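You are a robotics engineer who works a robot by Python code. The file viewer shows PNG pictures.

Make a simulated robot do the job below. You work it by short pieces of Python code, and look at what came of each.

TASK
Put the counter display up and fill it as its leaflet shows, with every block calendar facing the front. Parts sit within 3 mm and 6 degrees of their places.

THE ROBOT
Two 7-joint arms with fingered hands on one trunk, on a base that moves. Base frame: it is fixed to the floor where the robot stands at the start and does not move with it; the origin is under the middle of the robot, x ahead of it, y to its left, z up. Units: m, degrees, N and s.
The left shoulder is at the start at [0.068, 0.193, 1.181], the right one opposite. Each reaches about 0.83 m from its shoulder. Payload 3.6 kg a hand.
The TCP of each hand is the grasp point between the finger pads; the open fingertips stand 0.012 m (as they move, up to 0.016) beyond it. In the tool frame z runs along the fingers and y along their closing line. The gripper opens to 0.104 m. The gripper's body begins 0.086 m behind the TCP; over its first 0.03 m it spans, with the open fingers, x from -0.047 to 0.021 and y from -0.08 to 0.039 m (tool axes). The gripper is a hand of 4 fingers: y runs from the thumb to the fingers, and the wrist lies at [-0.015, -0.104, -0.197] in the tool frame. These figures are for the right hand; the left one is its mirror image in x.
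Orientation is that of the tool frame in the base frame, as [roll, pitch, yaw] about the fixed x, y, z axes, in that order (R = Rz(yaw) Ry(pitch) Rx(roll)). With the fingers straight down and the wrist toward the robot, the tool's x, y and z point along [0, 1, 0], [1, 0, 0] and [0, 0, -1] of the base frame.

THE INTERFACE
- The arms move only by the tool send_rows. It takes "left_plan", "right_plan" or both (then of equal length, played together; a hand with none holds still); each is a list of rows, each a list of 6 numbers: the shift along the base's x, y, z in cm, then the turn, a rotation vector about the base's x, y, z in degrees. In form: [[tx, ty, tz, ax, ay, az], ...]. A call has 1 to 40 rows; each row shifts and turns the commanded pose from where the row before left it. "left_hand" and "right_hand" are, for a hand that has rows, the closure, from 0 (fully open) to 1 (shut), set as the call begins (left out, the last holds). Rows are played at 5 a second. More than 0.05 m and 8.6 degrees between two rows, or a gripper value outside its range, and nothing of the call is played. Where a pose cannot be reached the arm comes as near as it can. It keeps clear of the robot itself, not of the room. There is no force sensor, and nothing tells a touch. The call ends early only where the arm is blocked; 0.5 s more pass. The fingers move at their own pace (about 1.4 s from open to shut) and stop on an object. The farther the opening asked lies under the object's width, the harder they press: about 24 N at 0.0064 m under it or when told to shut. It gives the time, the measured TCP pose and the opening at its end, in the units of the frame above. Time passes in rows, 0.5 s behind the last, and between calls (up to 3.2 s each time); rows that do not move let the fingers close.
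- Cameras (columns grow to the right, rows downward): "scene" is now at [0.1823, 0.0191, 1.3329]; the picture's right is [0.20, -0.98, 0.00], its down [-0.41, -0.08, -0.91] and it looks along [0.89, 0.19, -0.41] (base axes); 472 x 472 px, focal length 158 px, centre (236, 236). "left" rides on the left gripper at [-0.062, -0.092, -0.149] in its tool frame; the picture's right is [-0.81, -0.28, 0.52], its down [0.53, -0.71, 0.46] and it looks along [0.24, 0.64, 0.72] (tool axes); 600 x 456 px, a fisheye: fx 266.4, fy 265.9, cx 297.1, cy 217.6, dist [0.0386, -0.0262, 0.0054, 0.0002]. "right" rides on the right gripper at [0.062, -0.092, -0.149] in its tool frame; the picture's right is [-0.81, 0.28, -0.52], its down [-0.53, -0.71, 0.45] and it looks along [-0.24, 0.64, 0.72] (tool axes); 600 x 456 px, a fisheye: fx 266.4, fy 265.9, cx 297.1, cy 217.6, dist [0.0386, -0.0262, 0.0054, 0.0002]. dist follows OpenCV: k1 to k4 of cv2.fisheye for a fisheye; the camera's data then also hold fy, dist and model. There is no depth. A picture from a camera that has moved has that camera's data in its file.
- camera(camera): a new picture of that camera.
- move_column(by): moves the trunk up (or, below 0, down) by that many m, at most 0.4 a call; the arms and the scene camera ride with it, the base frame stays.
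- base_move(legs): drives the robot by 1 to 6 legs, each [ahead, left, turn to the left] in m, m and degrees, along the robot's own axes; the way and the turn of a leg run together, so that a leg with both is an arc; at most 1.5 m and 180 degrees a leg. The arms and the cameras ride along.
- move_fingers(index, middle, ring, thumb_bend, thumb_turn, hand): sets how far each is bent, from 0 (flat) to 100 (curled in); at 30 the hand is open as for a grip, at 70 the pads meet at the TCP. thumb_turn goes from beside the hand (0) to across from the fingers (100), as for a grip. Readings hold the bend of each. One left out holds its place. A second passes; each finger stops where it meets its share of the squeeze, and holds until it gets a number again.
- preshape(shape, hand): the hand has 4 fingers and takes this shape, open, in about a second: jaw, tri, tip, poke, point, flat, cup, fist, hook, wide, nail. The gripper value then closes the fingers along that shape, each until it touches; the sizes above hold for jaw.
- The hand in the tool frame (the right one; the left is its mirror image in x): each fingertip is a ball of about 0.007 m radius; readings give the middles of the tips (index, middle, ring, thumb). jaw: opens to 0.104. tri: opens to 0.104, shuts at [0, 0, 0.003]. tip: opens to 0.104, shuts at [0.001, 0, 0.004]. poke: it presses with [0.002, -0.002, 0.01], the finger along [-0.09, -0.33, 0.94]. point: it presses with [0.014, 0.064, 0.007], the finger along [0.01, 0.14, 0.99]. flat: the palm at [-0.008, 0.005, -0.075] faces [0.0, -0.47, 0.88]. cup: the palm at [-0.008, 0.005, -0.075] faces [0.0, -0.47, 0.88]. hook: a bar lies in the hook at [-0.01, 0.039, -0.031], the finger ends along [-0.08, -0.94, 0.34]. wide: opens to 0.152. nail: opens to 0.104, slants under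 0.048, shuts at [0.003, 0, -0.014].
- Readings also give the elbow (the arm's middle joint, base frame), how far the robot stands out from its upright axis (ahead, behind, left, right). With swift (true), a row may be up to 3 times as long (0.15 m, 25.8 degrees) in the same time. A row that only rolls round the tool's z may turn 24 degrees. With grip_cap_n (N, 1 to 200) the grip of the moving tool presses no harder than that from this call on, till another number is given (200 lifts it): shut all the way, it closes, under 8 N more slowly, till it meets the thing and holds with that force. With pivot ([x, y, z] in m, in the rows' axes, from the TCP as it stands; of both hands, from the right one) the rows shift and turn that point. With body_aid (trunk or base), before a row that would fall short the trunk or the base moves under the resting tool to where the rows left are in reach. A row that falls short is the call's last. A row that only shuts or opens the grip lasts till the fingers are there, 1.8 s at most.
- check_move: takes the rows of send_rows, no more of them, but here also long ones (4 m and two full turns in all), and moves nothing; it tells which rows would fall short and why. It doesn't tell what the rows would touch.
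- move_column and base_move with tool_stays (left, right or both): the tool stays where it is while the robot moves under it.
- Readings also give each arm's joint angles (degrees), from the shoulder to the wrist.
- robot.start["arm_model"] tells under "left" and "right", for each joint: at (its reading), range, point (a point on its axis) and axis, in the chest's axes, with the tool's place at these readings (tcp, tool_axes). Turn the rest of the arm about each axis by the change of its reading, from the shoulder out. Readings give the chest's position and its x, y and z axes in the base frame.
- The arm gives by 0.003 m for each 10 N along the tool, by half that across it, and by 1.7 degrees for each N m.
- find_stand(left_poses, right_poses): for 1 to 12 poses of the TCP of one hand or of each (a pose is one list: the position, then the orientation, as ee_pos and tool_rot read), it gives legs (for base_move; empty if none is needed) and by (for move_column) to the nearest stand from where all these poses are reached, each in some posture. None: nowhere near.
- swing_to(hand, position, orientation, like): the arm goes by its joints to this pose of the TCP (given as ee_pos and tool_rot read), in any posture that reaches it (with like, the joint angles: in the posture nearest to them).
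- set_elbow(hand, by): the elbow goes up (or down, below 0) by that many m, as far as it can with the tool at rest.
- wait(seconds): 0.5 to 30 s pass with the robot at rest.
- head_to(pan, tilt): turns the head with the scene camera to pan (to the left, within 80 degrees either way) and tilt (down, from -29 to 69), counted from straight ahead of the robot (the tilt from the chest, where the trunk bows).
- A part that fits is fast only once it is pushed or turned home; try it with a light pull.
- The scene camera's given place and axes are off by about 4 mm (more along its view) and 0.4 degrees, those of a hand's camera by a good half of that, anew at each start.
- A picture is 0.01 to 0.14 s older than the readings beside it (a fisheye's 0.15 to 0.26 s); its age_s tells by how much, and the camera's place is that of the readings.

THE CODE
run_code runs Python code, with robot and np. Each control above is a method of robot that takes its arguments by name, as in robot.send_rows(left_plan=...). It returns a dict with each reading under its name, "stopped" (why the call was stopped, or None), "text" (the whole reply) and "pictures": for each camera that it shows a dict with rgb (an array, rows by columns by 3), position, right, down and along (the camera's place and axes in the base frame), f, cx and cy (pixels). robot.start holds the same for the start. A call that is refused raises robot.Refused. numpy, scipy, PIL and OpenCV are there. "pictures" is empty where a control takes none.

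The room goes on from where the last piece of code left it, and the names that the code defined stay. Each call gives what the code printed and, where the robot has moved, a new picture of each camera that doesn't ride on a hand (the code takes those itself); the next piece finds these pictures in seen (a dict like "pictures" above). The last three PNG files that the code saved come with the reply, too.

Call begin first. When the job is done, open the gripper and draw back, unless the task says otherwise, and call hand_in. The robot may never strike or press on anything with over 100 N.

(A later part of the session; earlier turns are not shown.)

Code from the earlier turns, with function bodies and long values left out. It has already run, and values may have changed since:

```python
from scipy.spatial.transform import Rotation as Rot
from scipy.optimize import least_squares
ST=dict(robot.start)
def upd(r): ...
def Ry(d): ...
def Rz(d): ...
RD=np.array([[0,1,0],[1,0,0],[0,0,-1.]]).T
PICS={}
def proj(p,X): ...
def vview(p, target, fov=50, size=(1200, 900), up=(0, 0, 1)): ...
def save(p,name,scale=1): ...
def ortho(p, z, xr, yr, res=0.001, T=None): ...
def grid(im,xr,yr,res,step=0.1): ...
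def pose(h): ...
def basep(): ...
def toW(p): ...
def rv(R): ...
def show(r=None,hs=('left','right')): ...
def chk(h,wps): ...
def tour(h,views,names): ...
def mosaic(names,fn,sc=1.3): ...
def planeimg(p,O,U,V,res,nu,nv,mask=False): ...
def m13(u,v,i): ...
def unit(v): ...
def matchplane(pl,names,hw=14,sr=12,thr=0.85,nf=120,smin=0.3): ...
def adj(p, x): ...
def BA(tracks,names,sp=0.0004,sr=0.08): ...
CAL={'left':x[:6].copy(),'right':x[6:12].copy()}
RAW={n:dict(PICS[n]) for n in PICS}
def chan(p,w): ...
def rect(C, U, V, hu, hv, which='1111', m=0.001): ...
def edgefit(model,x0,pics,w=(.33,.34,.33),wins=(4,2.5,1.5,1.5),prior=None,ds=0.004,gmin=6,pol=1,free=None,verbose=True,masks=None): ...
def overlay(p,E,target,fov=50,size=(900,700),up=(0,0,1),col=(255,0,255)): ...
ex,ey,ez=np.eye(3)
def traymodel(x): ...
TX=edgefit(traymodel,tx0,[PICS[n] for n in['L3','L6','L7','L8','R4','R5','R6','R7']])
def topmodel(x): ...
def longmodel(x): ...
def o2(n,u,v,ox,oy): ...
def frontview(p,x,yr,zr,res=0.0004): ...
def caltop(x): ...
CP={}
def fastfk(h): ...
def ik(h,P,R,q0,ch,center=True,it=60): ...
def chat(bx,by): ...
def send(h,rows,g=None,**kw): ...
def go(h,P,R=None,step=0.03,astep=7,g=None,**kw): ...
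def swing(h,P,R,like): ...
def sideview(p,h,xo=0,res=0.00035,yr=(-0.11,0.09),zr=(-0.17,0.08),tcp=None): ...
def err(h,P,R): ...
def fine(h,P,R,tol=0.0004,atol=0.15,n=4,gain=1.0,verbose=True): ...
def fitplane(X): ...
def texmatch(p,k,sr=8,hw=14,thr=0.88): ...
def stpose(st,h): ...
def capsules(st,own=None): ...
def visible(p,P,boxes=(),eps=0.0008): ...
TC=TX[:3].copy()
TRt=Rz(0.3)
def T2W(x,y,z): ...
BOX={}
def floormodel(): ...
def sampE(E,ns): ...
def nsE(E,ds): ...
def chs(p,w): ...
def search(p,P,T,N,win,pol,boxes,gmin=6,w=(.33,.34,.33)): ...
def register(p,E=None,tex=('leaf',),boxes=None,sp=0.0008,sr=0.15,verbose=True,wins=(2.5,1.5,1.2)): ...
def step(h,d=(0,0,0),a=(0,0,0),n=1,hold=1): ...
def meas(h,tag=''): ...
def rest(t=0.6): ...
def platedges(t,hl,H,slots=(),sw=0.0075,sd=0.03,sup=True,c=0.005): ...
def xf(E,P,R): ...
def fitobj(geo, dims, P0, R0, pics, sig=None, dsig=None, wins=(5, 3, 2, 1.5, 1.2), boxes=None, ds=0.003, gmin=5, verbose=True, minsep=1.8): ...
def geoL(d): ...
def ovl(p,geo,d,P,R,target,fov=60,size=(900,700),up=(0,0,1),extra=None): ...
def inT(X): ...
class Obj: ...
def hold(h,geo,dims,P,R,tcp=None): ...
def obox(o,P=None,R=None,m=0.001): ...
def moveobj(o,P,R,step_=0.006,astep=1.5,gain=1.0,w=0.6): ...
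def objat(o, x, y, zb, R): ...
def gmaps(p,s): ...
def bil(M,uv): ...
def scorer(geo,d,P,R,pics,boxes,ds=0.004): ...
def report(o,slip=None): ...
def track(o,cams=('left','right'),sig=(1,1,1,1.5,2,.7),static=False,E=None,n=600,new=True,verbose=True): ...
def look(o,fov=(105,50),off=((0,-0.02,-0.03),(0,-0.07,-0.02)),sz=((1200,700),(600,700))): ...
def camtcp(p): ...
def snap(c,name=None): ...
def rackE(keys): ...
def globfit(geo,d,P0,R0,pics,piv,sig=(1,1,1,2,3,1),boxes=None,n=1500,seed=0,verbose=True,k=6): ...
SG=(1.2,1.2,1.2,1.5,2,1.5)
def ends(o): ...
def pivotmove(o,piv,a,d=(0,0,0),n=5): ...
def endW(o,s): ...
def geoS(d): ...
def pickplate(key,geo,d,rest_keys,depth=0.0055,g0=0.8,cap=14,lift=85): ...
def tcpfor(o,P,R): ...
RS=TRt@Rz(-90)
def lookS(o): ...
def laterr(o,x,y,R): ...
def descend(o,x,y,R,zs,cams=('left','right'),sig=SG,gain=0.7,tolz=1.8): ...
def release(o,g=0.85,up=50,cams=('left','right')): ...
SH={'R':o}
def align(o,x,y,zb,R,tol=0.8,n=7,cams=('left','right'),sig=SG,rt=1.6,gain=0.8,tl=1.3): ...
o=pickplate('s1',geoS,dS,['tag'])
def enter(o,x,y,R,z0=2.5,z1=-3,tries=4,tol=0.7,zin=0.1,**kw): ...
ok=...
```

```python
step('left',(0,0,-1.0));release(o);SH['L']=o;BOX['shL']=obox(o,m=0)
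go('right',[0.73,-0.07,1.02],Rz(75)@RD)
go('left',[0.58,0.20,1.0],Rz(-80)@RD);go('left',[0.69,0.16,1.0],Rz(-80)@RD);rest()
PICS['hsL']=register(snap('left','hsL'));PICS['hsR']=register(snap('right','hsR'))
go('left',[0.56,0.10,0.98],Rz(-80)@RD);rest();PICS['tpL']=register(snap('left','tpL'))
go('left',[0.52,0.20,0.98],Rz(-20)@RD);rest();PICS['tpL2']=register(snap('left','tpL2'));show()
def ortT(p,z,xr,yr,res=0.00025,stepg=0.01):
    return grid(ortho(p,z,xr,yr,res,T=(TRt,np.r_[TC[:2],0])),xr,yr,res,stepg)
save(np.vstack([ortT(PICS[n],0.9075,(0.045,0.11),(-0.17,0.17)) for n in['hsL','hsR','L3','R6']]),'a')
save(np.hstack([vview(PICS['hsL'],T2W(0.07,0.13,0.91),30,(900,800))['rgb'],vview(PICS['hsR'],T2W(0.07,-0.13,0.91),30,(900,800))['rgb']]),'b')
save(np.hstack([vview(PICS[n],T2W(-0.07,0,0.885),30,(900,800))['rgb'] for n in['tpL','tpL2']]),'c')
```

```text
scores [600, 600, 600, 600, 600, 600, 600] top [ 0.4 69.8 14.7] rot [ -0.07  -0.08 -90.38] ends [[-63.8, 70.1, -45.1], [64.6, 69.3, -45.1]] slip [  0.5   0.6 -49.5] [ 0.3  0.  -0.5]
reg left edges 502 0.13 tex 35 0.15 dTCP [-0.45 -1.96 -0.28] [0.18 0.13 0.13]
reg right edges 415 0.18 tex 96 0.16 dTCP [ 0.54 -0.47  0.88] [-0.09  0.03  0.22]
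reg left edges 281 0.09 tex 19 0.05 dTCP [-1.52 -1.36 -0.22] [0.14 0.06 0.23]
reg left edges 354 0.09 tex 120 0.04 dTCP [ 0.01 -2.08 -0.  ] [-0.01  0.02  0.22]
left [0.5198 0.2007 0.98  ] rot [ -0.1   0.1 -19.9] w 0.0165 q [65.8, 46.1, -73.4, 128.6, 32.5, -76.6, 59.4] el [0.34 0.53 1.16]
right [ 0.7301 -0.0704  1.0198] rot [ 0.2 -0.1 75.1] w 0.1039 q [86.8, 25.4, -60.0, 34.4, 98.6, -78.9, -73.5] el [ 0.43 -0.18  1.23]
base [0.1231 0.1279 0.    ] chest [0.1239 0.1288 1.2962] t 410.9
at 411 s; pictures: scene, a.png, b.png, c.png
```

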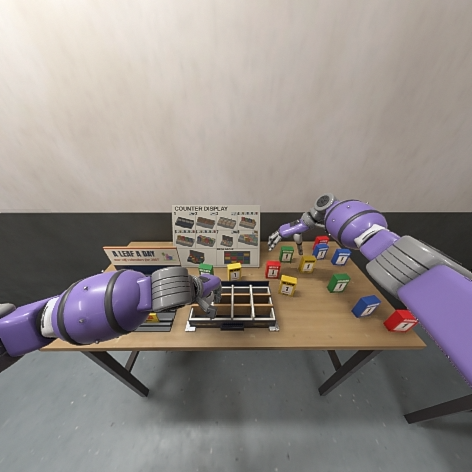

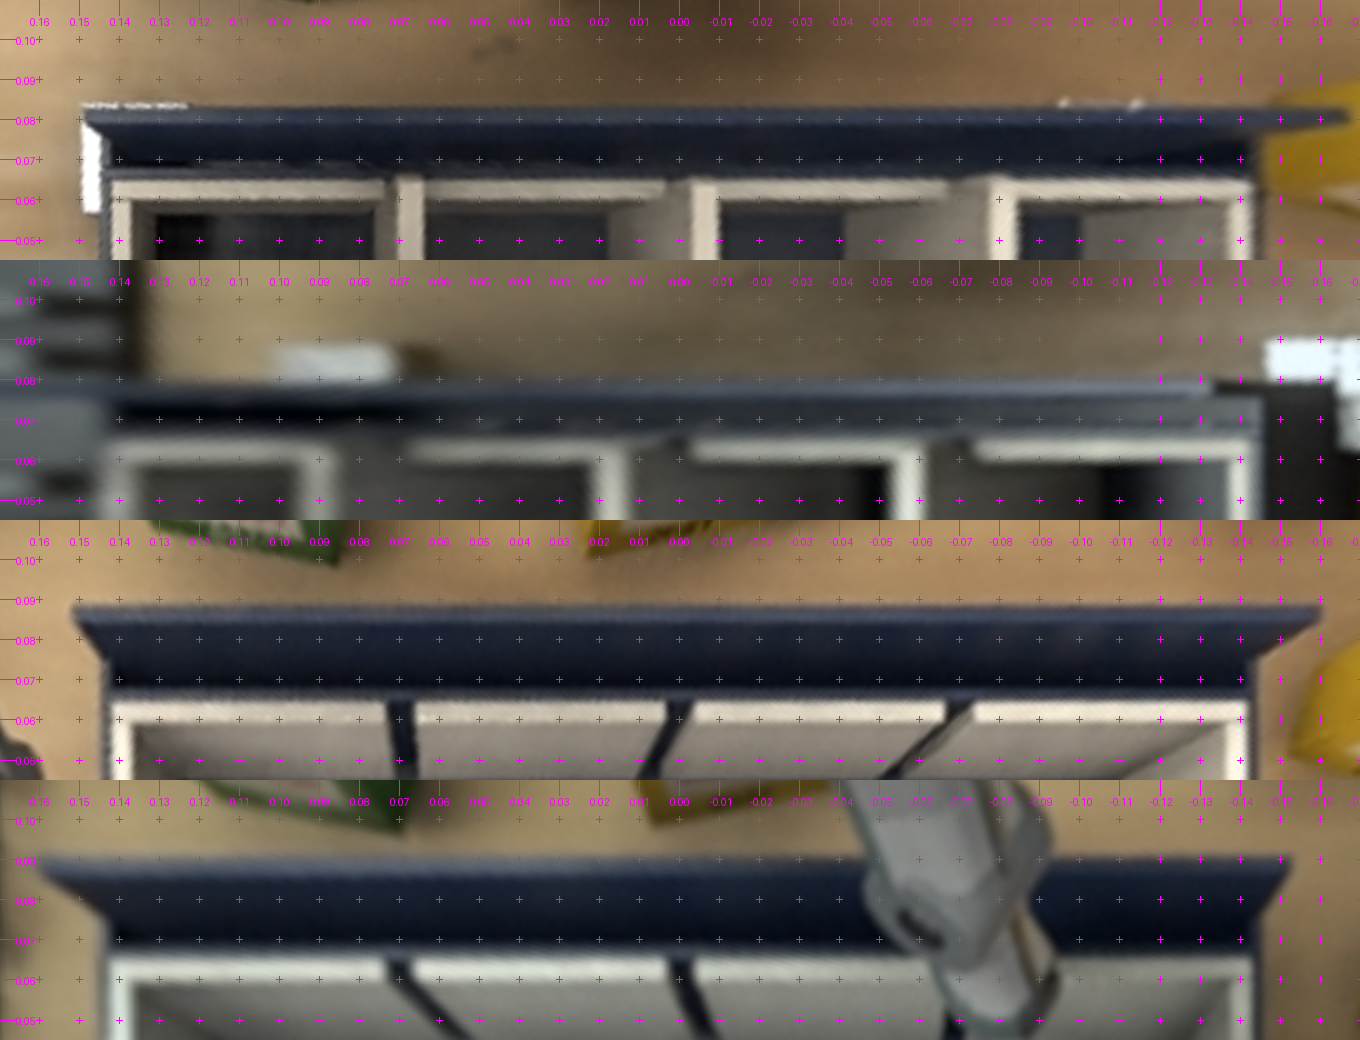

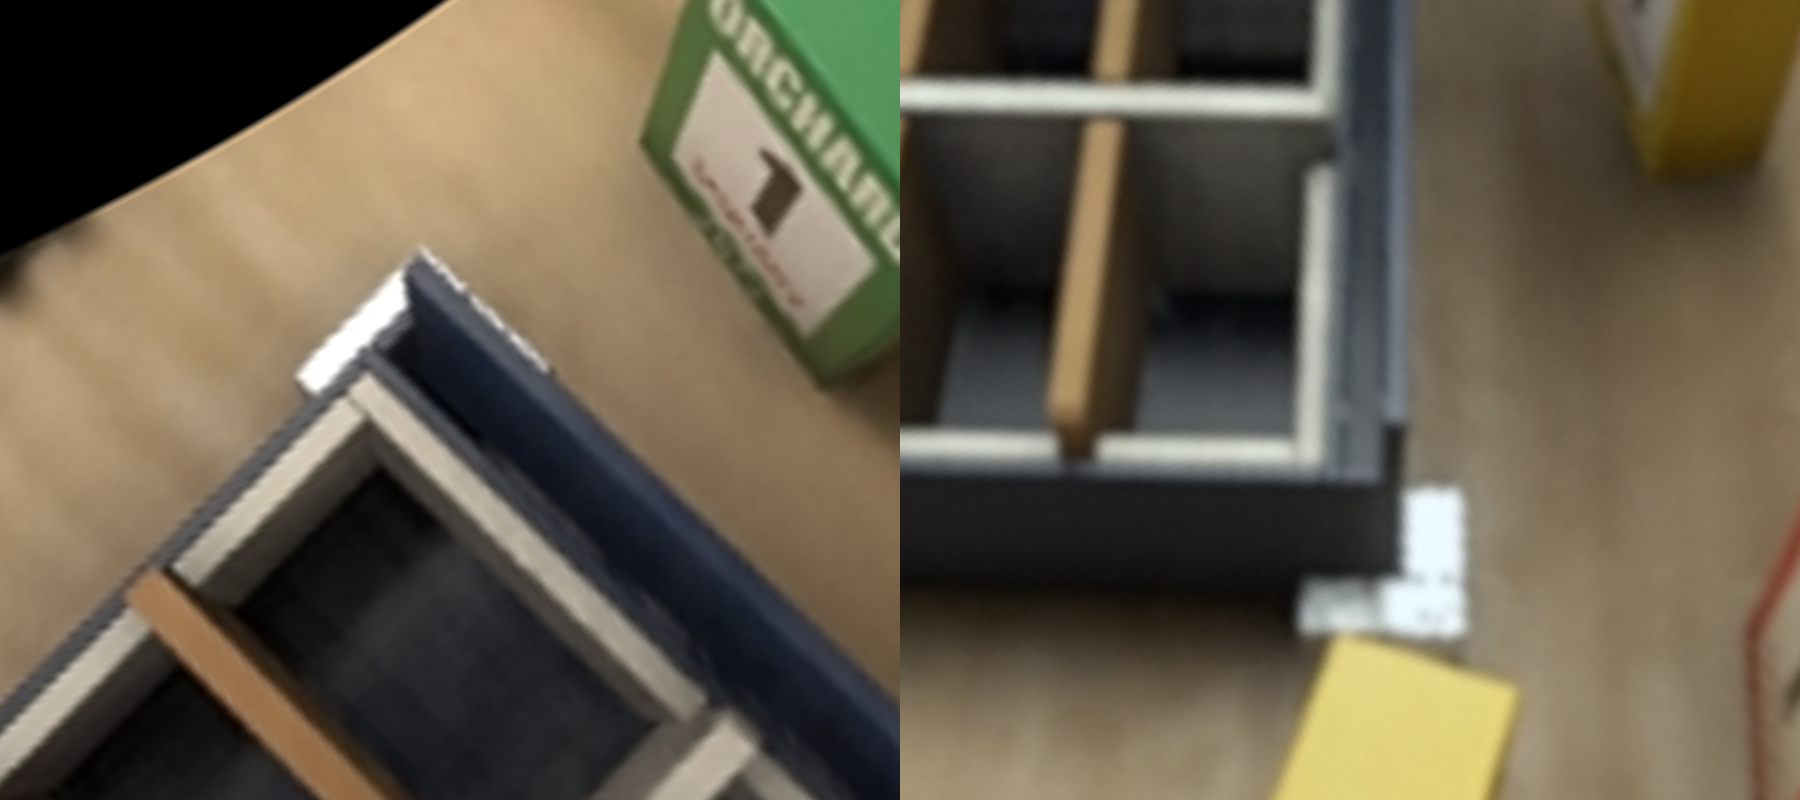

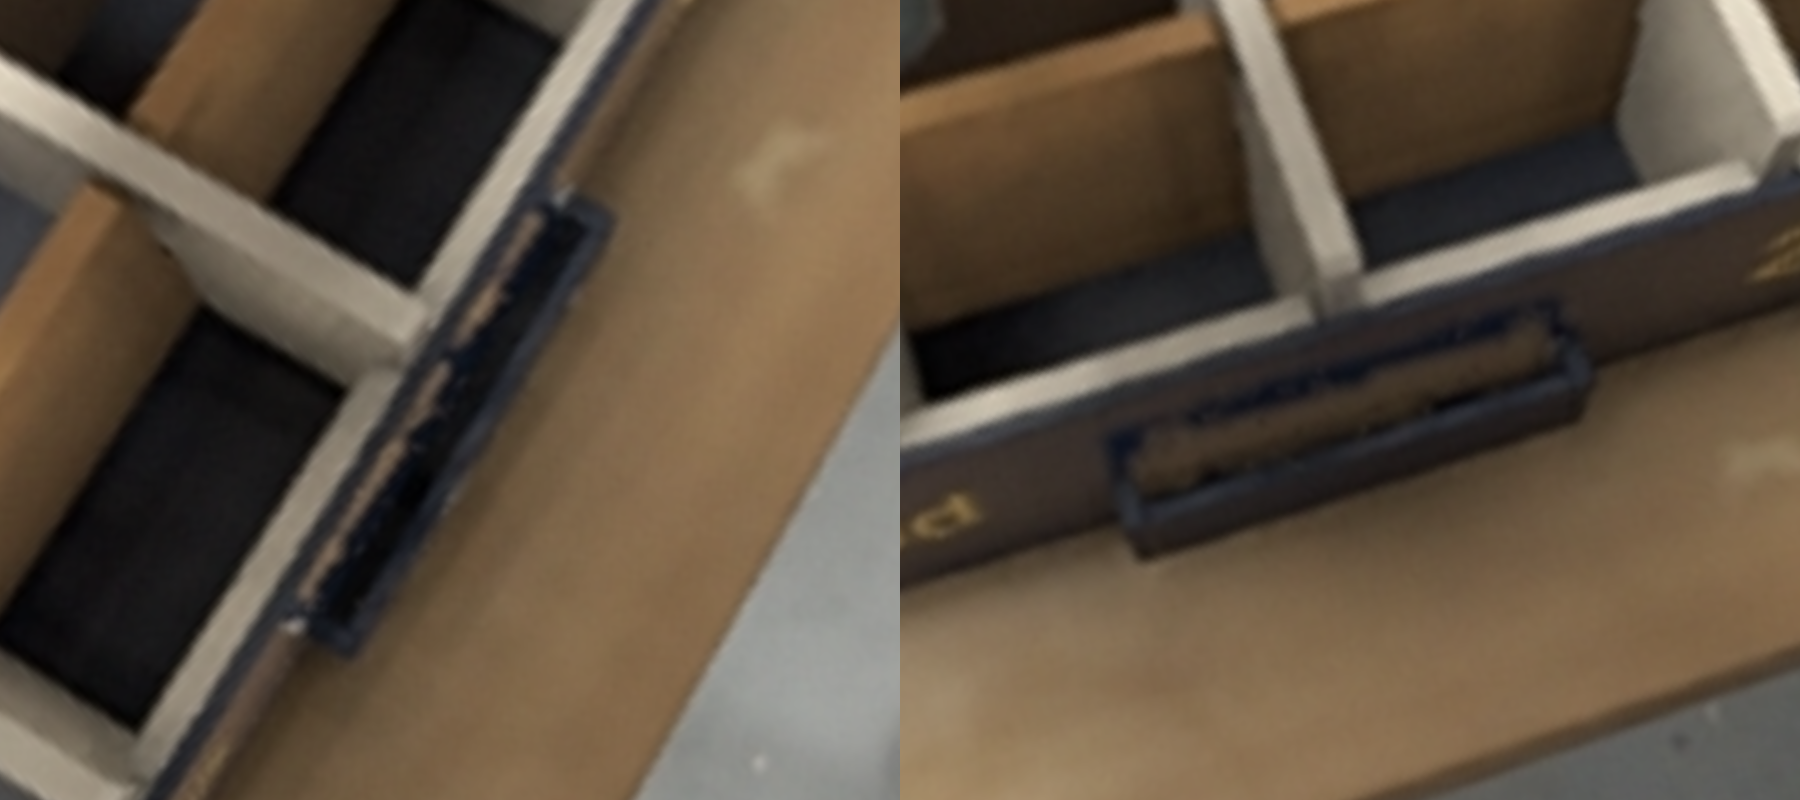

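```python
go('right',[0.62,-0.10,1.06],Rz(30)@RD);upd(robot.preshape(shape='tri',hand='right'))
go('left',[0.64,0.16,1.0],Rz(-75)@Ry(-10)@RD)
go('right',[0.545,0.0,1.05],RD);rest();show()
ims=[]
for g in[0.72,0.45]:
    send('right',[[0]*6],g=g);rest();print(g,ST['right_gripper_width'],ST['right_fingertips'])
    p=snap('left');pr=snap('right');ims.append(sideview(p,'right',0.009,tcp=pr['tcp'],res=0.0002,yr=(-0.08,0.08),zr=(-0.09,0.04)))
save(np.hstack(ims),'a');save(p,'b',2);print(p['position'])
```

```text
left [0.6405 0.159  0.9982] rot [ -6.4  -8.1 -74.7] w 0.0165 q [77.6, 35.0, -71.9, 82.5, 97.6, -51.6, -40.3] el [0.39 0.48 1.18]
right [0.5458 0.0009 1.0502] rot [ 0.1 -0.4  0.2] w 0.1022 q [76.1, 49.9, -69.6, 130.6, 40.8, -90.0, 72.8] el [ 0.35 -0.29  1.2 ]
base [0.1231 0.1279 0.    ] chest [0.124  0.1291 1.2967] t 417.7
0.72 0.0304 [[0.0092, 0.0229, 0.0043], [-0.0093, 0.0211, 0.0029], [-0.0245, -0.0071, -0.0558], [-0.0004, -0.0233, 0.0032]]
0.45 0.056 [[0.0091, 0.0349, 0.0045], [-0.0096, 0.0366, 0.0027], [-0.0248, -0.0072, -0.0563], [-0.0001, -0.0355, 0.0029]]
[0.5484 0.2582 1.1304]
at 422 s; pictures: scene, a.png, b.png
```

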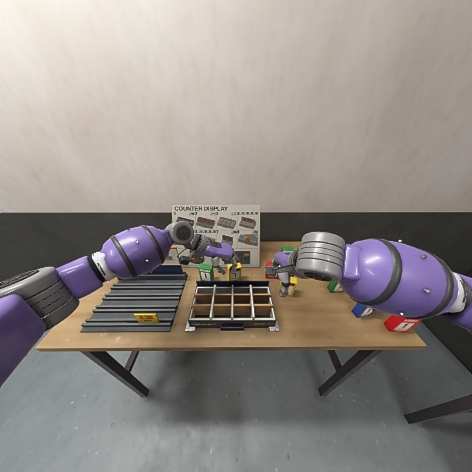

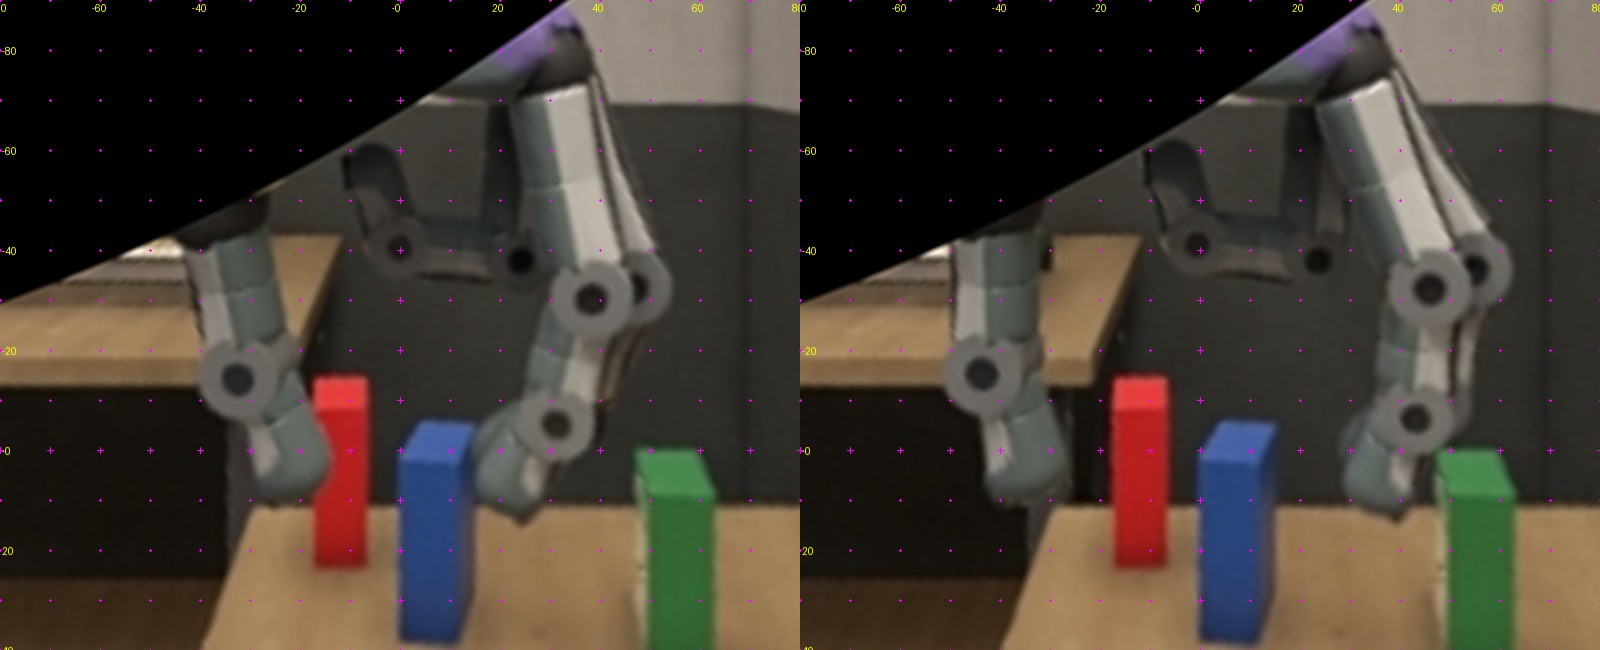

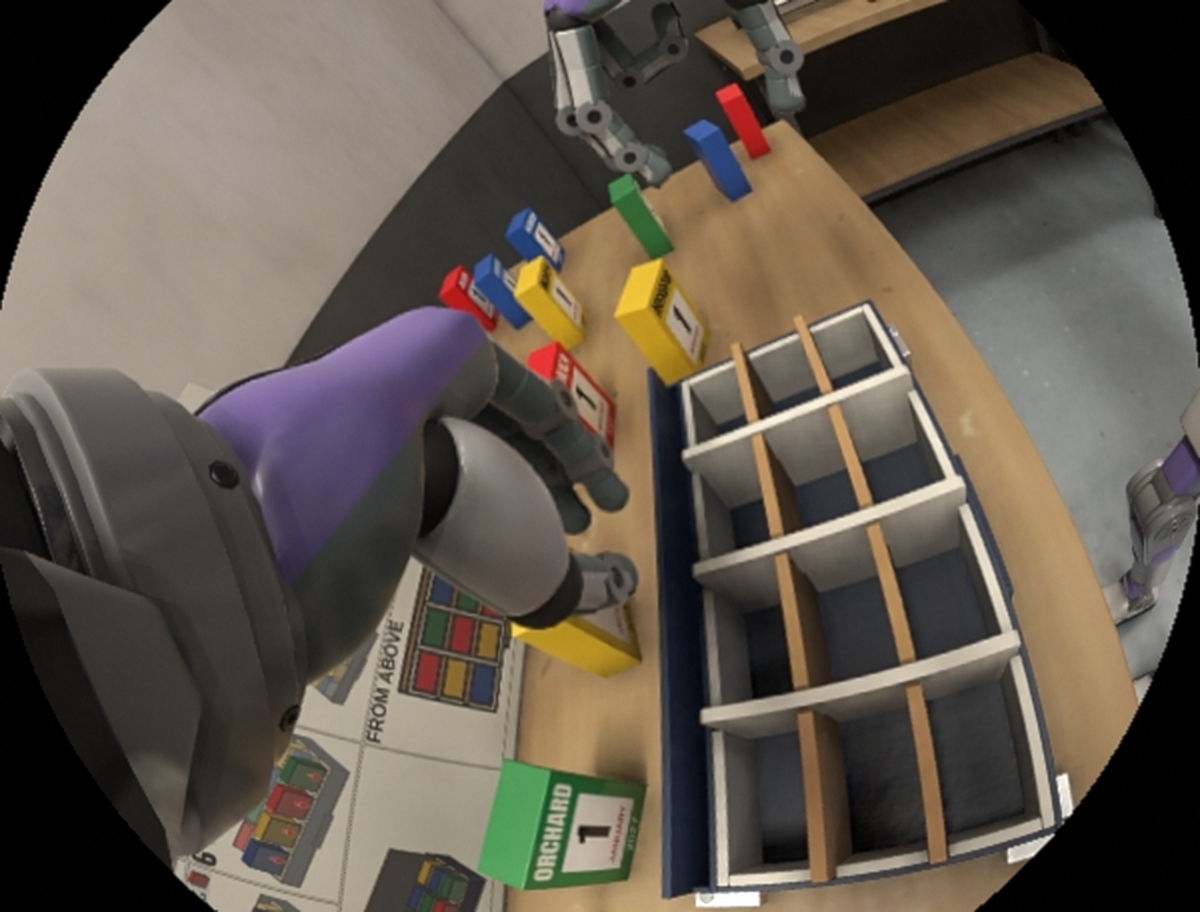

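```python
def geoC(d):
    hx,hy,H=d[:3];E=[];v=lambda *a:np.array(a,float);c=0.003
    for s in(-1,1):
        for z,nz in((0,1),(-H,-1)):
            E.append((v(s*hx,-hy+c,z),v(s*hx,hy-c,z),v(s,0,nz)));E.append((v(-hx+c,s*hy,z),v(hx-c,s*hy,z),v(0,s,nz)))
        for e in(-1,1):E.append((v(s*hx,e*hy,-c),v(s*hx,e*hy,-H+c),v(s,e,0)))
    return E,((0,0,-H/2),(hx,hy,H/2))
pp=[PICS[n] for n in['hsL','hsR','tpL','tpL2']]+[register(adj(RAW[n],CAL[RAW[n]['cam']]),verbose=False,boxes=[]) for n in['L3','L6','L7','R4']]
for k in['G1','Y1','R1','Y2']:
    c=CP[k];P,R,d=fitobj(geoC,[0.0142,0.028,0.086],np.array([c[0],c[1],0.943]),Rz(c[3]),pp,dsig=[.001,.001,.002],wins=(2,1.5,1.2),sig=[.002,.002,.002,.3,.3,3]);print(k,P,rv(R),d)
# tray pose against the leaflet: joint fit of camera corrections and a tray shift
def trayshift(ps):
    E=traymodel(TX)+floormodel();Q,T,N=sampE(E,nsE(E,0.003));O=[];sig=np.r_[[.001]*3,[np.radians(.15)]*3]
    for p0,p in ps:
        O.append((p0,search(p,Q,T,N,1.5,1,list(BOX.values()),10),texmatch(p,'leaf')))
    def f(x):
        Qs=(Q-TC)@Rz(x[2]).T+TC+[x[0]/1000,x[1]/1000,0];o=[]
        for j,(p0,(i,m,n),(Xs,UV)) in enumerate(O):
            y=x[3+6*j:9+6*j];q_=adj(p0,y*sig);o+=[((proj(q_,Qs[i])-m)*n).sum(1)*0.5,(proj(q_,Xs)-UV).ravel() if len(Xs) else [],0.15*y]
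        return np.concatenate(o)
    s=least_squares(f,np.zeros(3+6*len(O)),loss='soft_l1',f_scale=0.3);return s.x[:3]
print('now',trayshift([(adj(RAW[n],CAL[RAW[n]['cam']]),PICS[n]) for n in['hsL','hsR','tpL','tpL2']]))
B_=BOX;BOX={k:v for k,v in B_.items() if k[0]=='w'}
print('then',trayshift([(adj(RAW[n],CAL[RAW[n]['cam']]),p) for n,p in zip(['L3','L6','L7','R4'],pp[4:])]));BOX=B_
```

```text
fit n,med [(131, 0.19), (33, 0.14), (63, 0.26), (0, None), (135, 0.22), (53, 0.19), (79, 0.11), (130, 0.16)]
G1 [0.7147 0.258  0.943 ] [  0.0987   0.0156 -11.1532] [0.0137 0.0277 0.0847]
fit n,med [(76, 0.24), (89, 0.34), (122, 0.13), (105, 0.13), (143, 0.14), (129, 0.11), (121, 0.1), (113, 0.21)]
Y1 [0.7178 0.1365 0.9432] [-0.0977 -0.5008 12.8766] [0.0139 0.0277 0.0846]
fit n,med [(88, 0.2), (138, 0.26), (0, None), (128, 0.13), (146, 0.17), (145, 0.12), (141, 0.21), (121, 0.19)]
R1 [ 0.7355 -0.0352  0.9421] [-0.0619 -0.0251 -2.7284] [0.0138 0.0276 0.0841]
fit n,med [(94, 0.2), (117, 0.51), (28, 0.16), (143, 0.14), (93, 0.25), (131, 0.16), (103, 0.24), (57, 0.17)]
Y2 [ 0.6481 -0.0782  0.9419] [ -0.029    0.2249 -16.2626] [0.0138 0.0278 0.0842]
now [-0.564   1.3218 -0.2204]
then [-0.3646  0.2129 -0.0105]
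at 422 s; pictures: none, as the robot has not moved
```

```python
def settray(dx,dy,dyaw):
    global TC,TRt
    TX[0]+=dx/1000;TX[1]+=dy/1000;TX[3]+=dyaw;TC=np.r_[TX[:2],0.9075];TRt=Rz(TX[3])
    for s in(-1,1):
        BOX[f'wx{s}']=(T2W(s*0.0640,0,0.8823),TRt,(0.004,0.145,0.0252));BOX[f'wy{s}']=(T2W(0,s*0.1410,0.8823),TRt,(0.068,0.004,0.0252))
    BOX['longB']=(T2W(0.0211,0,0.892),TRt,(.003,.1415,.03));BOX['longF']=(T2W(-0.0211,0,0.892),TRt,(.003,.1415,.03))
    for k,y in(('shR',-.07),('shM',0),('shL',.07)):BOX[k]=(T2W(0,y,0.892),TRt,(.0642,.003,.03))
    BOX['back']=(T2W(0.0775,0,0.895),TRt,(.0015,.145,.0375))
settray(-0.45,1.25,-0.21);print(TC,TX[3])
dC=np.array([0.0139,0.0278,0.0848]);ZC=0.9427
CAL_={k:(np.array([v[0],v[1],ZC]),v[3]) for k,v in CP.items()}
CAL_['G1']=(np.array([0.7147,0.258,ZC]),-11.15);CAL_['R1']=(np.array([0.7353,-0.0352,ZC]),-2.7);CAL_['Y2']=(np.array([0.6478,-0.078,ZC]),-16.5);CAL_['Y1']=(np.array([0.7178,0.1365,ZC]),12.9)
for k,(P,yw) in CAL_.items(): BOX[k]=(P-[0,0,0.0424],Rz(yw),(0.0139,0.0278,0.0424))
def locate(k,pics,sig=(2,2,0.3,0.1,0.1,2.5)):
    P,yw=CAL_[k];bx=[b for n,b in BOX.items() if n!=k]
    P,R,s=globfit(geoC,dC,P,Rz(yw),pics,P,sig,boxes=bx,n=400,verbose=False,k=4)
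    P=P.copy();P,R,_=fitobj(geoC,dC,np.r_[P[:2],ZC],Rz(rv(R)[2]),pics,sig=[.003,.003,.0002,.03,.03,3],wins=(1.5,1.2),boxes=bx)
    print(k,P,np.round(rv(R),2),'moved',np.round((P-CAL_[k][0])*1000,1));CAL_[k]=(np.r_[P[:2],ZC],rv(R)[2]);BOX[k]=(P-[0,0,0.0424],R,(0.0139,0.0278,0.0424));return P,R
def overcal(h,k,g=0.5,zs=1.03):
    P,yw=CAL_[k];Rg=Rz(yw)@RD;P0=pose(h)[0]
    if P0[2]<zs-0.03: go(h,[P0[0],P0[1],zs-0.02])
    go(h,np.r_[P[:2],zs-0.02],Rg,g=g);go(h,P+[0,0,0.03],Rg,step=0.012);rest()
    p=register(snap(h));P,R=locate(k,[p]);return p,P,R
def gripcal(h,k,p,depth=0.0045,cap=9,lift=105,pitch=0):
    P,yw=CAL_[k];Rg=Rz(yw)@Ry(pitch)@RD;Pg=P-[0,0,depth]
    step(h,(Pg-p['tcp'][0])*1000,rv(Rg@p['tcp'][1].T),n=6);rest()
    q_=register(snap(h),verbose=False);e=(Pg-q_['tcp'][0])*1000;print('grip err',e)
    if np.abs(e).max()>1.2: step(h,e*0.9,n=2);rest()
    send(h,[[0]*6],g=1.0,grip_cap_n=cap);rest();print(ST[h+'_gripper_width'],ST[h+'_fingertips'])
    del BOX[k];q_=register(snap(h),verbose=False);o=hold(h,geoC,dC,P,Rz(yw),q_['tcp']);o.key=k
    step(h,(0,0,12),n=4);step(h,(0,0,lift-12),n=7);rest();track(o,cams=(h,),sig=(1,1,1,1.5,1.5,1.5),verbose=False);print('inhand',o.p*1000,rv(o.r@RD));return o
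go('right',[0.60,-0.04,1.05],RD);go('left',[0.62,0.38,1.08],Rz(-65)@RD)
p,P,R=overcal('right','R1');save(ovl(p,geoC,dC,P,R,P+[0,0,-0.03],60,(900,700)),'a');show()
```

```text
[0.5722 0.1429 0.9075] 0.09
reg right edges 123 0.17 tex 76 0.1 dTCP [ 0.18  1.4  -0.5 ] [ 0.07  0.   -0.08]
scores [490, 490, 490, 490, 490] fit n,med [(109, 0.11)]
R1 [ 0.7354 -0.0346  0.9403] [ 0.01 -0.   -3.23] moved [ 0.1  0.6 -2.4]
left [0.62   0.3793 1.0809] rot [ -0.3  -0.1 -65.3] w 0.0165 q [84.4, 59.9, -66.7, 87.4, 105.4, -68.9, -43.2] el [0.32 0.57 1.25]
right [ 0.7344 -0.0361  0.9733] rot [ 0.2 -0.4 -2.5] w 0.0519 q [77.0, 34.0, -71.2, 78.7, 40.9, -63.6, 50.6] el [ 0.39 -0.22  1.18]
base [0.1231 0.1279 0.    ] chest [0.1243 0.1275 1.2962] t 428.0
at 428 s; pictures: scene, a.png
```

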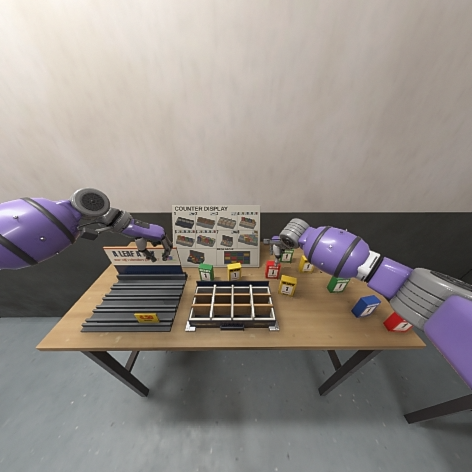

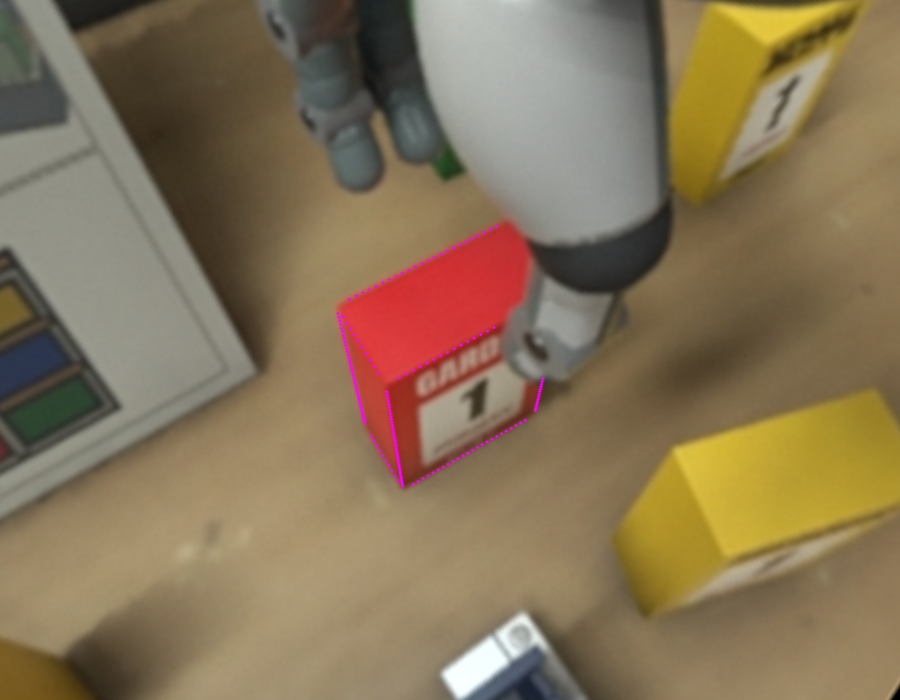

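```python
dC=np.array([0.0137,0.0276,0.0845])
def locate(k,pics,sig=(2,2,0.3,0.1,0.1,2.5)):
    P,yw=CAL_[k];bx=[b for n,b in BOX.items() if n!=k]
    P,R,s=globfit(geoC,dC,P,Rz(yw),pics,P,sig,boxes=bx,n=400,verbose=False,k=4)
    c=pics[0]['position'];P=c+(P-c)*(ZC-c[2])/(P[2]-c[2]);free=P[2]
    P,R,_=fitobj(geoC,dC,P,Rz(rv(R)[2]),pics,sig=[.003,.003,.00003,.01,.01,3],wins=(1.5,1.2),boxes=bx)
    print(k,P,np.round(rv(R),2),'moved',np.round((P-CAL_[k][0])*1000,1));CAL_[k]=(np.r_[P[:2],ZC],rv(R)[2]);BOX[k]=(P-[0,0,0.0424],R,(0.0139,0.0278,0.0424));return P,R
locate('R1',[p])
o=gripcal('right','R1',p);look(o,fov=(60,),off=((0,0,-0.03),),sz=((900,700),))
```

```text
scores [490, 490, 490, 490, 490] fit n,med [(109, 0.12)]
R1 [ 0.7342 -0.0339  0.9427] [ 0.   -0.   -3.18] moved [-1.2  0.7 -0. ]
grip err [-0.5135 -0.4225 -0.0624]
0.0237 [[0.0087, 0.0186, 0.0033], [-0.009, 0.0176, 0.0039], [-0.0252, -0.0063, -0.0645], [0.0006, -0.0199, 0.0027]]
scores [498, 498, 498, 498, 498, 498, 497] top [ 161.1 -178.4  138. ] rot [-1.07 -2.5  -3.31] ends [[163.1, -207.7, 54.1], [166.3, -152.6, 53.2]] slip [-0.  -0.4 -1.6] [-1.1 -2.3 -0. ]
inhand [-0.7014 -0.5917 -2.7941] [-2.4848 -0.6574  0.085 ]
at 436 s; pictures: scene, a.png
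```

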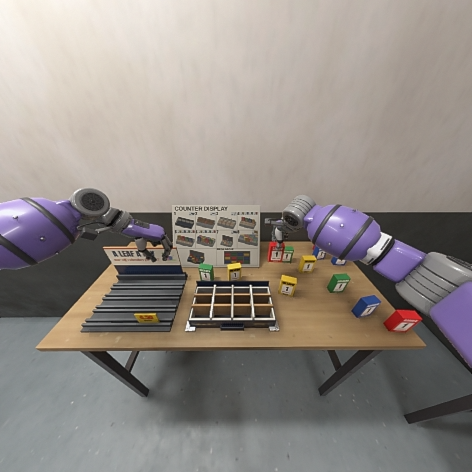

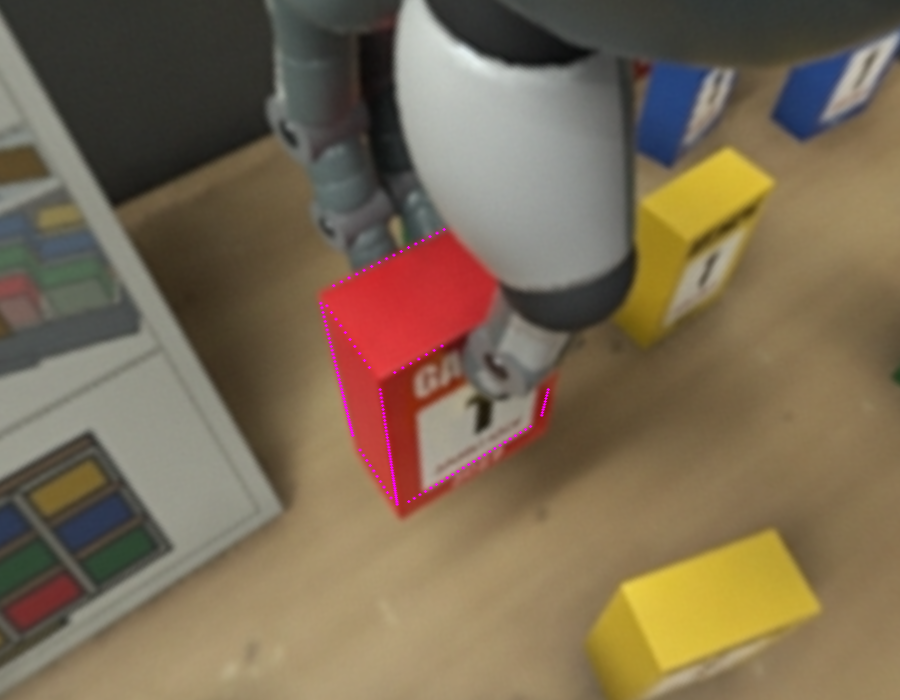

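```python
def face(p,k):
    P,yw=CAL_[k];R=Rz(yw);res=0.0002
    im=planeimg(p,P+R@[-0.0138,0.035,0.005],-R[:,1],-ez,res,350,480);return grid(im,(-0.091,0.005),(-0.035,0.035),res,0.01)
save(np.hstack([face(pp[4],'Y1'),face(pp[5],'Y2'),face(pp[5],'R1'),face(PICS['tpL2'],'Y1'),face(PICS['g1'],'G1')]),'a')
```

```text
at 436 s; pictures: a.png
```

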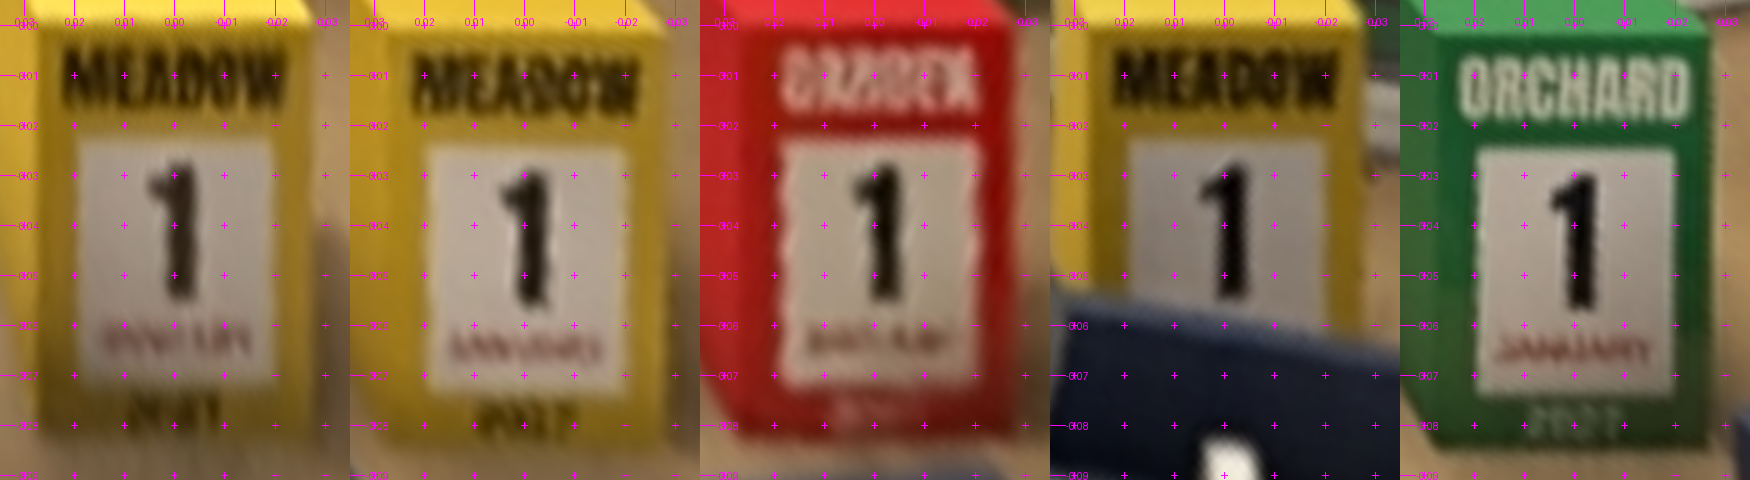

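```python
_geoC=geoC
def geoC(d):
    E,b=_geoC(d);v=lambda *a:np.array(a,float);x=-d[0]-0.0001;w=0.0198;z0=-0.0229;z1=-0.0722;c=0.002
    E+=[(v(x,-w+c,z0),v(x,w-c,z0),v(0,0,1)),(v(x,-w+c,z1),v(x,w-c,z1),v(0,0,-1)),(v(x,w,z0-c),v(x,w,z1+c),v(0,1,0)),(v(x,-w,z0-c),v(x,-w,z1+c),v(0,-1,0))]
    return E,b
o.geo=geoC;o.d=dC;track(o,cams=('right',),sig=(1,1,1,1.5,2.5,1.5),verbose=False);print('inhand',o.p*1000,rv(o.r@RD))
CX={0:42.15,1:0,2:-42.15};CY={0:105.2,1:35.05,2:-35.05,3:-105.2}
def lookC(o): look(o,fov=(45,45),off=((0,0,-0.04),(0,0,-0.04)),sz=((800,700),(800,700)))
Pt,Rt=tcpfor(o,*objat(o,CX[0],CY[0],52,TRt));print(Pt,chk('right',[(Pt,Rt)])[:200])
go('left',[0.60,0.43,1.06],Rz(-70)@RD)
go('right',Pt,Rt,step=0.025);step('right',(0,0,-26),n=4);rest();track(o,sig=(1.5,1.5,1.5,2,2,2));lookC(o);show()
```

```text
scores [536, 536, 536, 536, 536, 536, 497] top [ 159.1 -177.7  140.8] rot [-0.25 -0.3  -3.74] ends [[157.7, -205.6, 56.4], [161.3, -150.5, 56.2]] slip [-1.9  0.8  2.7] [ 0.9  2.2 -0.4]
inhand [-0.0607 -2.5759 -5.5274] [-0.2536  0.094   0.5127]
[0.6168 0.2482 1.0385] every row is in reach
right fingertips at the last pose, as now bent (base frame): [[0.535, 0.427, 1.035], [0.54, 0.41, 1.035], [0.523, 0.388, 1.104], [0.501, 0.408, 1.036]]
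scores [590, 590, 590, 590, 590, 590, 590] fit n,med [(125, 0.21), (131, 0.21)]
top [ 42.8 107.5 111.7] rot [ 0.47  0.44 -0.02] ends [[42.1, 80.6, 27.0], [42.1, 135.8, 27.4]] slip [ 0.9 -0.2 -1.5] [0.4 0.6 0.6]
left [0.6001 0.4314 1.0599] rot [ -0.1  -0.1 -69.8] w 0.0165 q [81.6, 65.0, -67.2, 84.1, 111.5, -70.9, -57.0] el [0.29 0.59 1.25]
right [0.6164 0.2503 1.0142] rot [-0.1 -0.   0.2] w 0.0233 q [81.2, 1.4, -79.2, 85.0, 31.5, -90.2, 77.2] el [ 0.44 -0.04  1.18]
base [0.1231 0.1279 0.    ] chest [0.1243 0.1275 1.2963] t 442.2
at 442 s; pictures: scene, a.png
```

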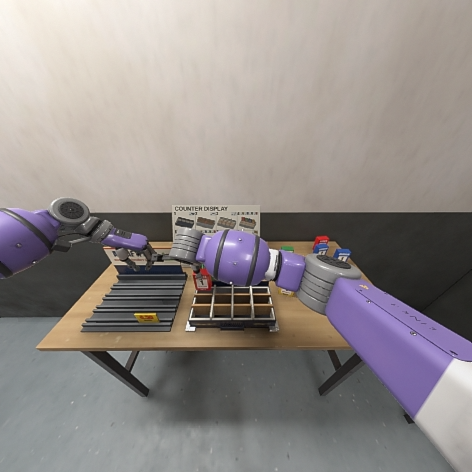

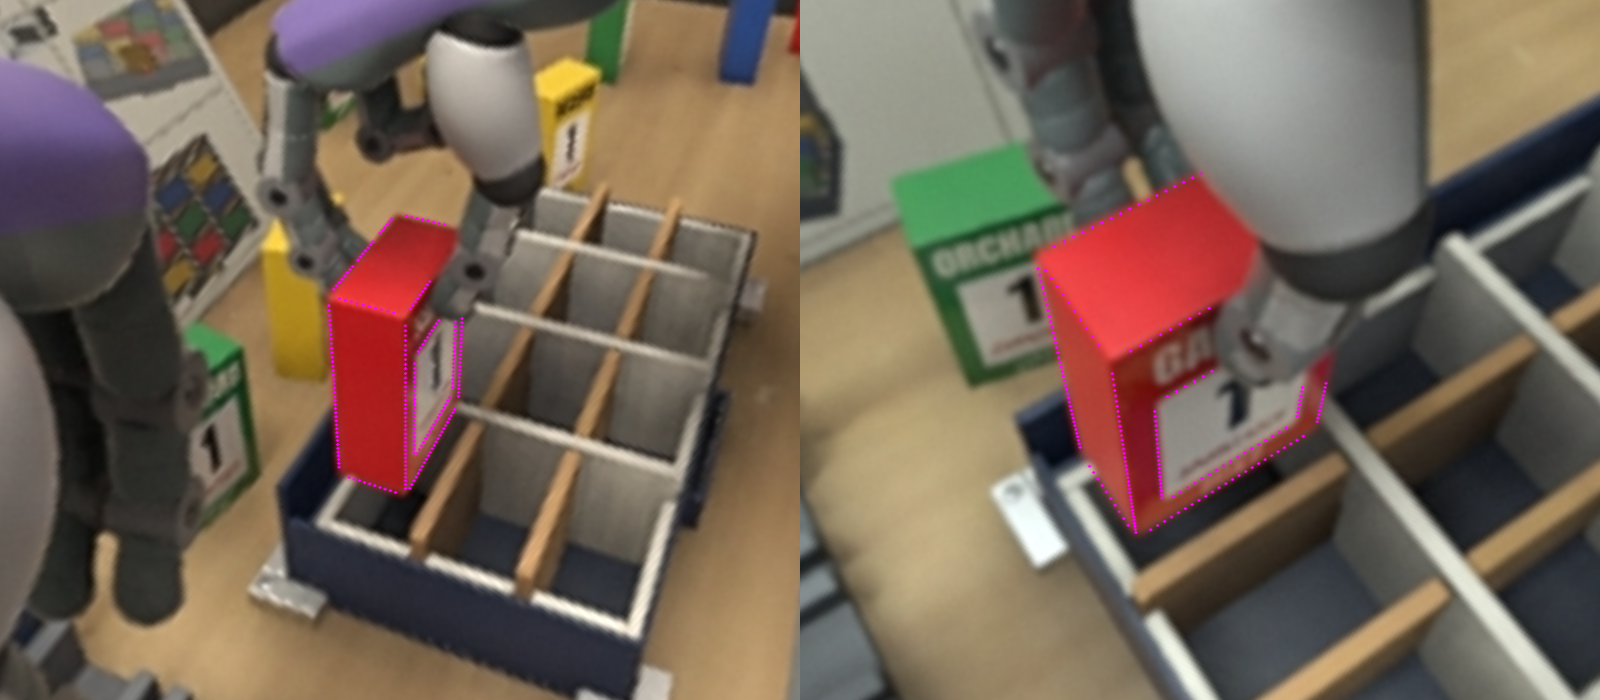

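```python
SC=(1,1,1,1,1.5,1)
def lowerC(o,r_,c_,zs,R=None,dx=0,gain=0.9):
    R=TRt if R is None else R
    for zb in zs:
        P,Rr=objat(o,CX[r_]+dx,CY[c_],zb,R);H=o.d[2];B=o.P+o.R@[0,0,-H];Bt=P+Rr@[0,0,-H];a=rv(Rr@o.R.T)*gain
        Bt[:2]=B[:2]+gain*(Bt[:2]-B[:2]);d=(Bt+Rot.from_rotvec(np.radians(a)).as_matrix()@(o.tcp[0]-B)-o.tcp[0])*1000
        step(o.h,d,a,max(2,int(np.ceil(np.linalg.norm(d)/4))));rest();track(o,verbose=False,sig=SC,n=250)
        e=ends(o)
        if (e[0][2]+e[1][2])/2>zb+2.5 or np.abs(o.slip[0]).max()>2.5 or np.abs(o.slip[1]).max()>3.5: print('stuck or slipped at',zb);return False
    return True
def calerr(o,r_,c_):
    c=inT(o.P+o.R@[0,0,-o.d[2]/2]);return np.round([c[0]-CX[r_],c[1]-CY[c_],c[2]+45.2-o.d[2]*500],1),np.round(rv(o.R@TRt.T),1)
ok=lowerC(o,0,0,[18,-15,-41]);print(ok,calerr(o,0,0));lookC(o)
```

```text
scores [588, 588, 588, 588, 588, 588, 588] top [ 41.5 105.2 102.5] rot [-1.05 -0.53 -0.32] ends [[42.1, 76.1, 18.6], [42.4, 131.3, 17.6]] slip [-0.6 -0.2  0.2] [-1.  -0.4 -0.3]
scores [579, 578, 578, 578, 578, 578, 578] top [ 42.7 105.7  70.3] rot [-0.39  0.01  0.43] ends [[42.9, 77.5, -14.0], [42.5, 132.7, -14.4]] slip [-0.2  0.3  0.6] [-0.4 -0.1  0.2]
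scores [572, 572, 572, 572, 572, 572, 572] top [ 42.8 105.1  43.9] rot [ 0.8  -0.56  1.28] ends [[44.2, 78.7, -41.0], [43.0, 133.9, -40.2]] slip [-0.3  0.1  0.4] [ 0.7 -0.5  1.3]
True (array([1.1, 0.5, 4.6]), array([ 0.8, -0.6,  1.3]))
at 449 s; pictures: scene, a.png
```

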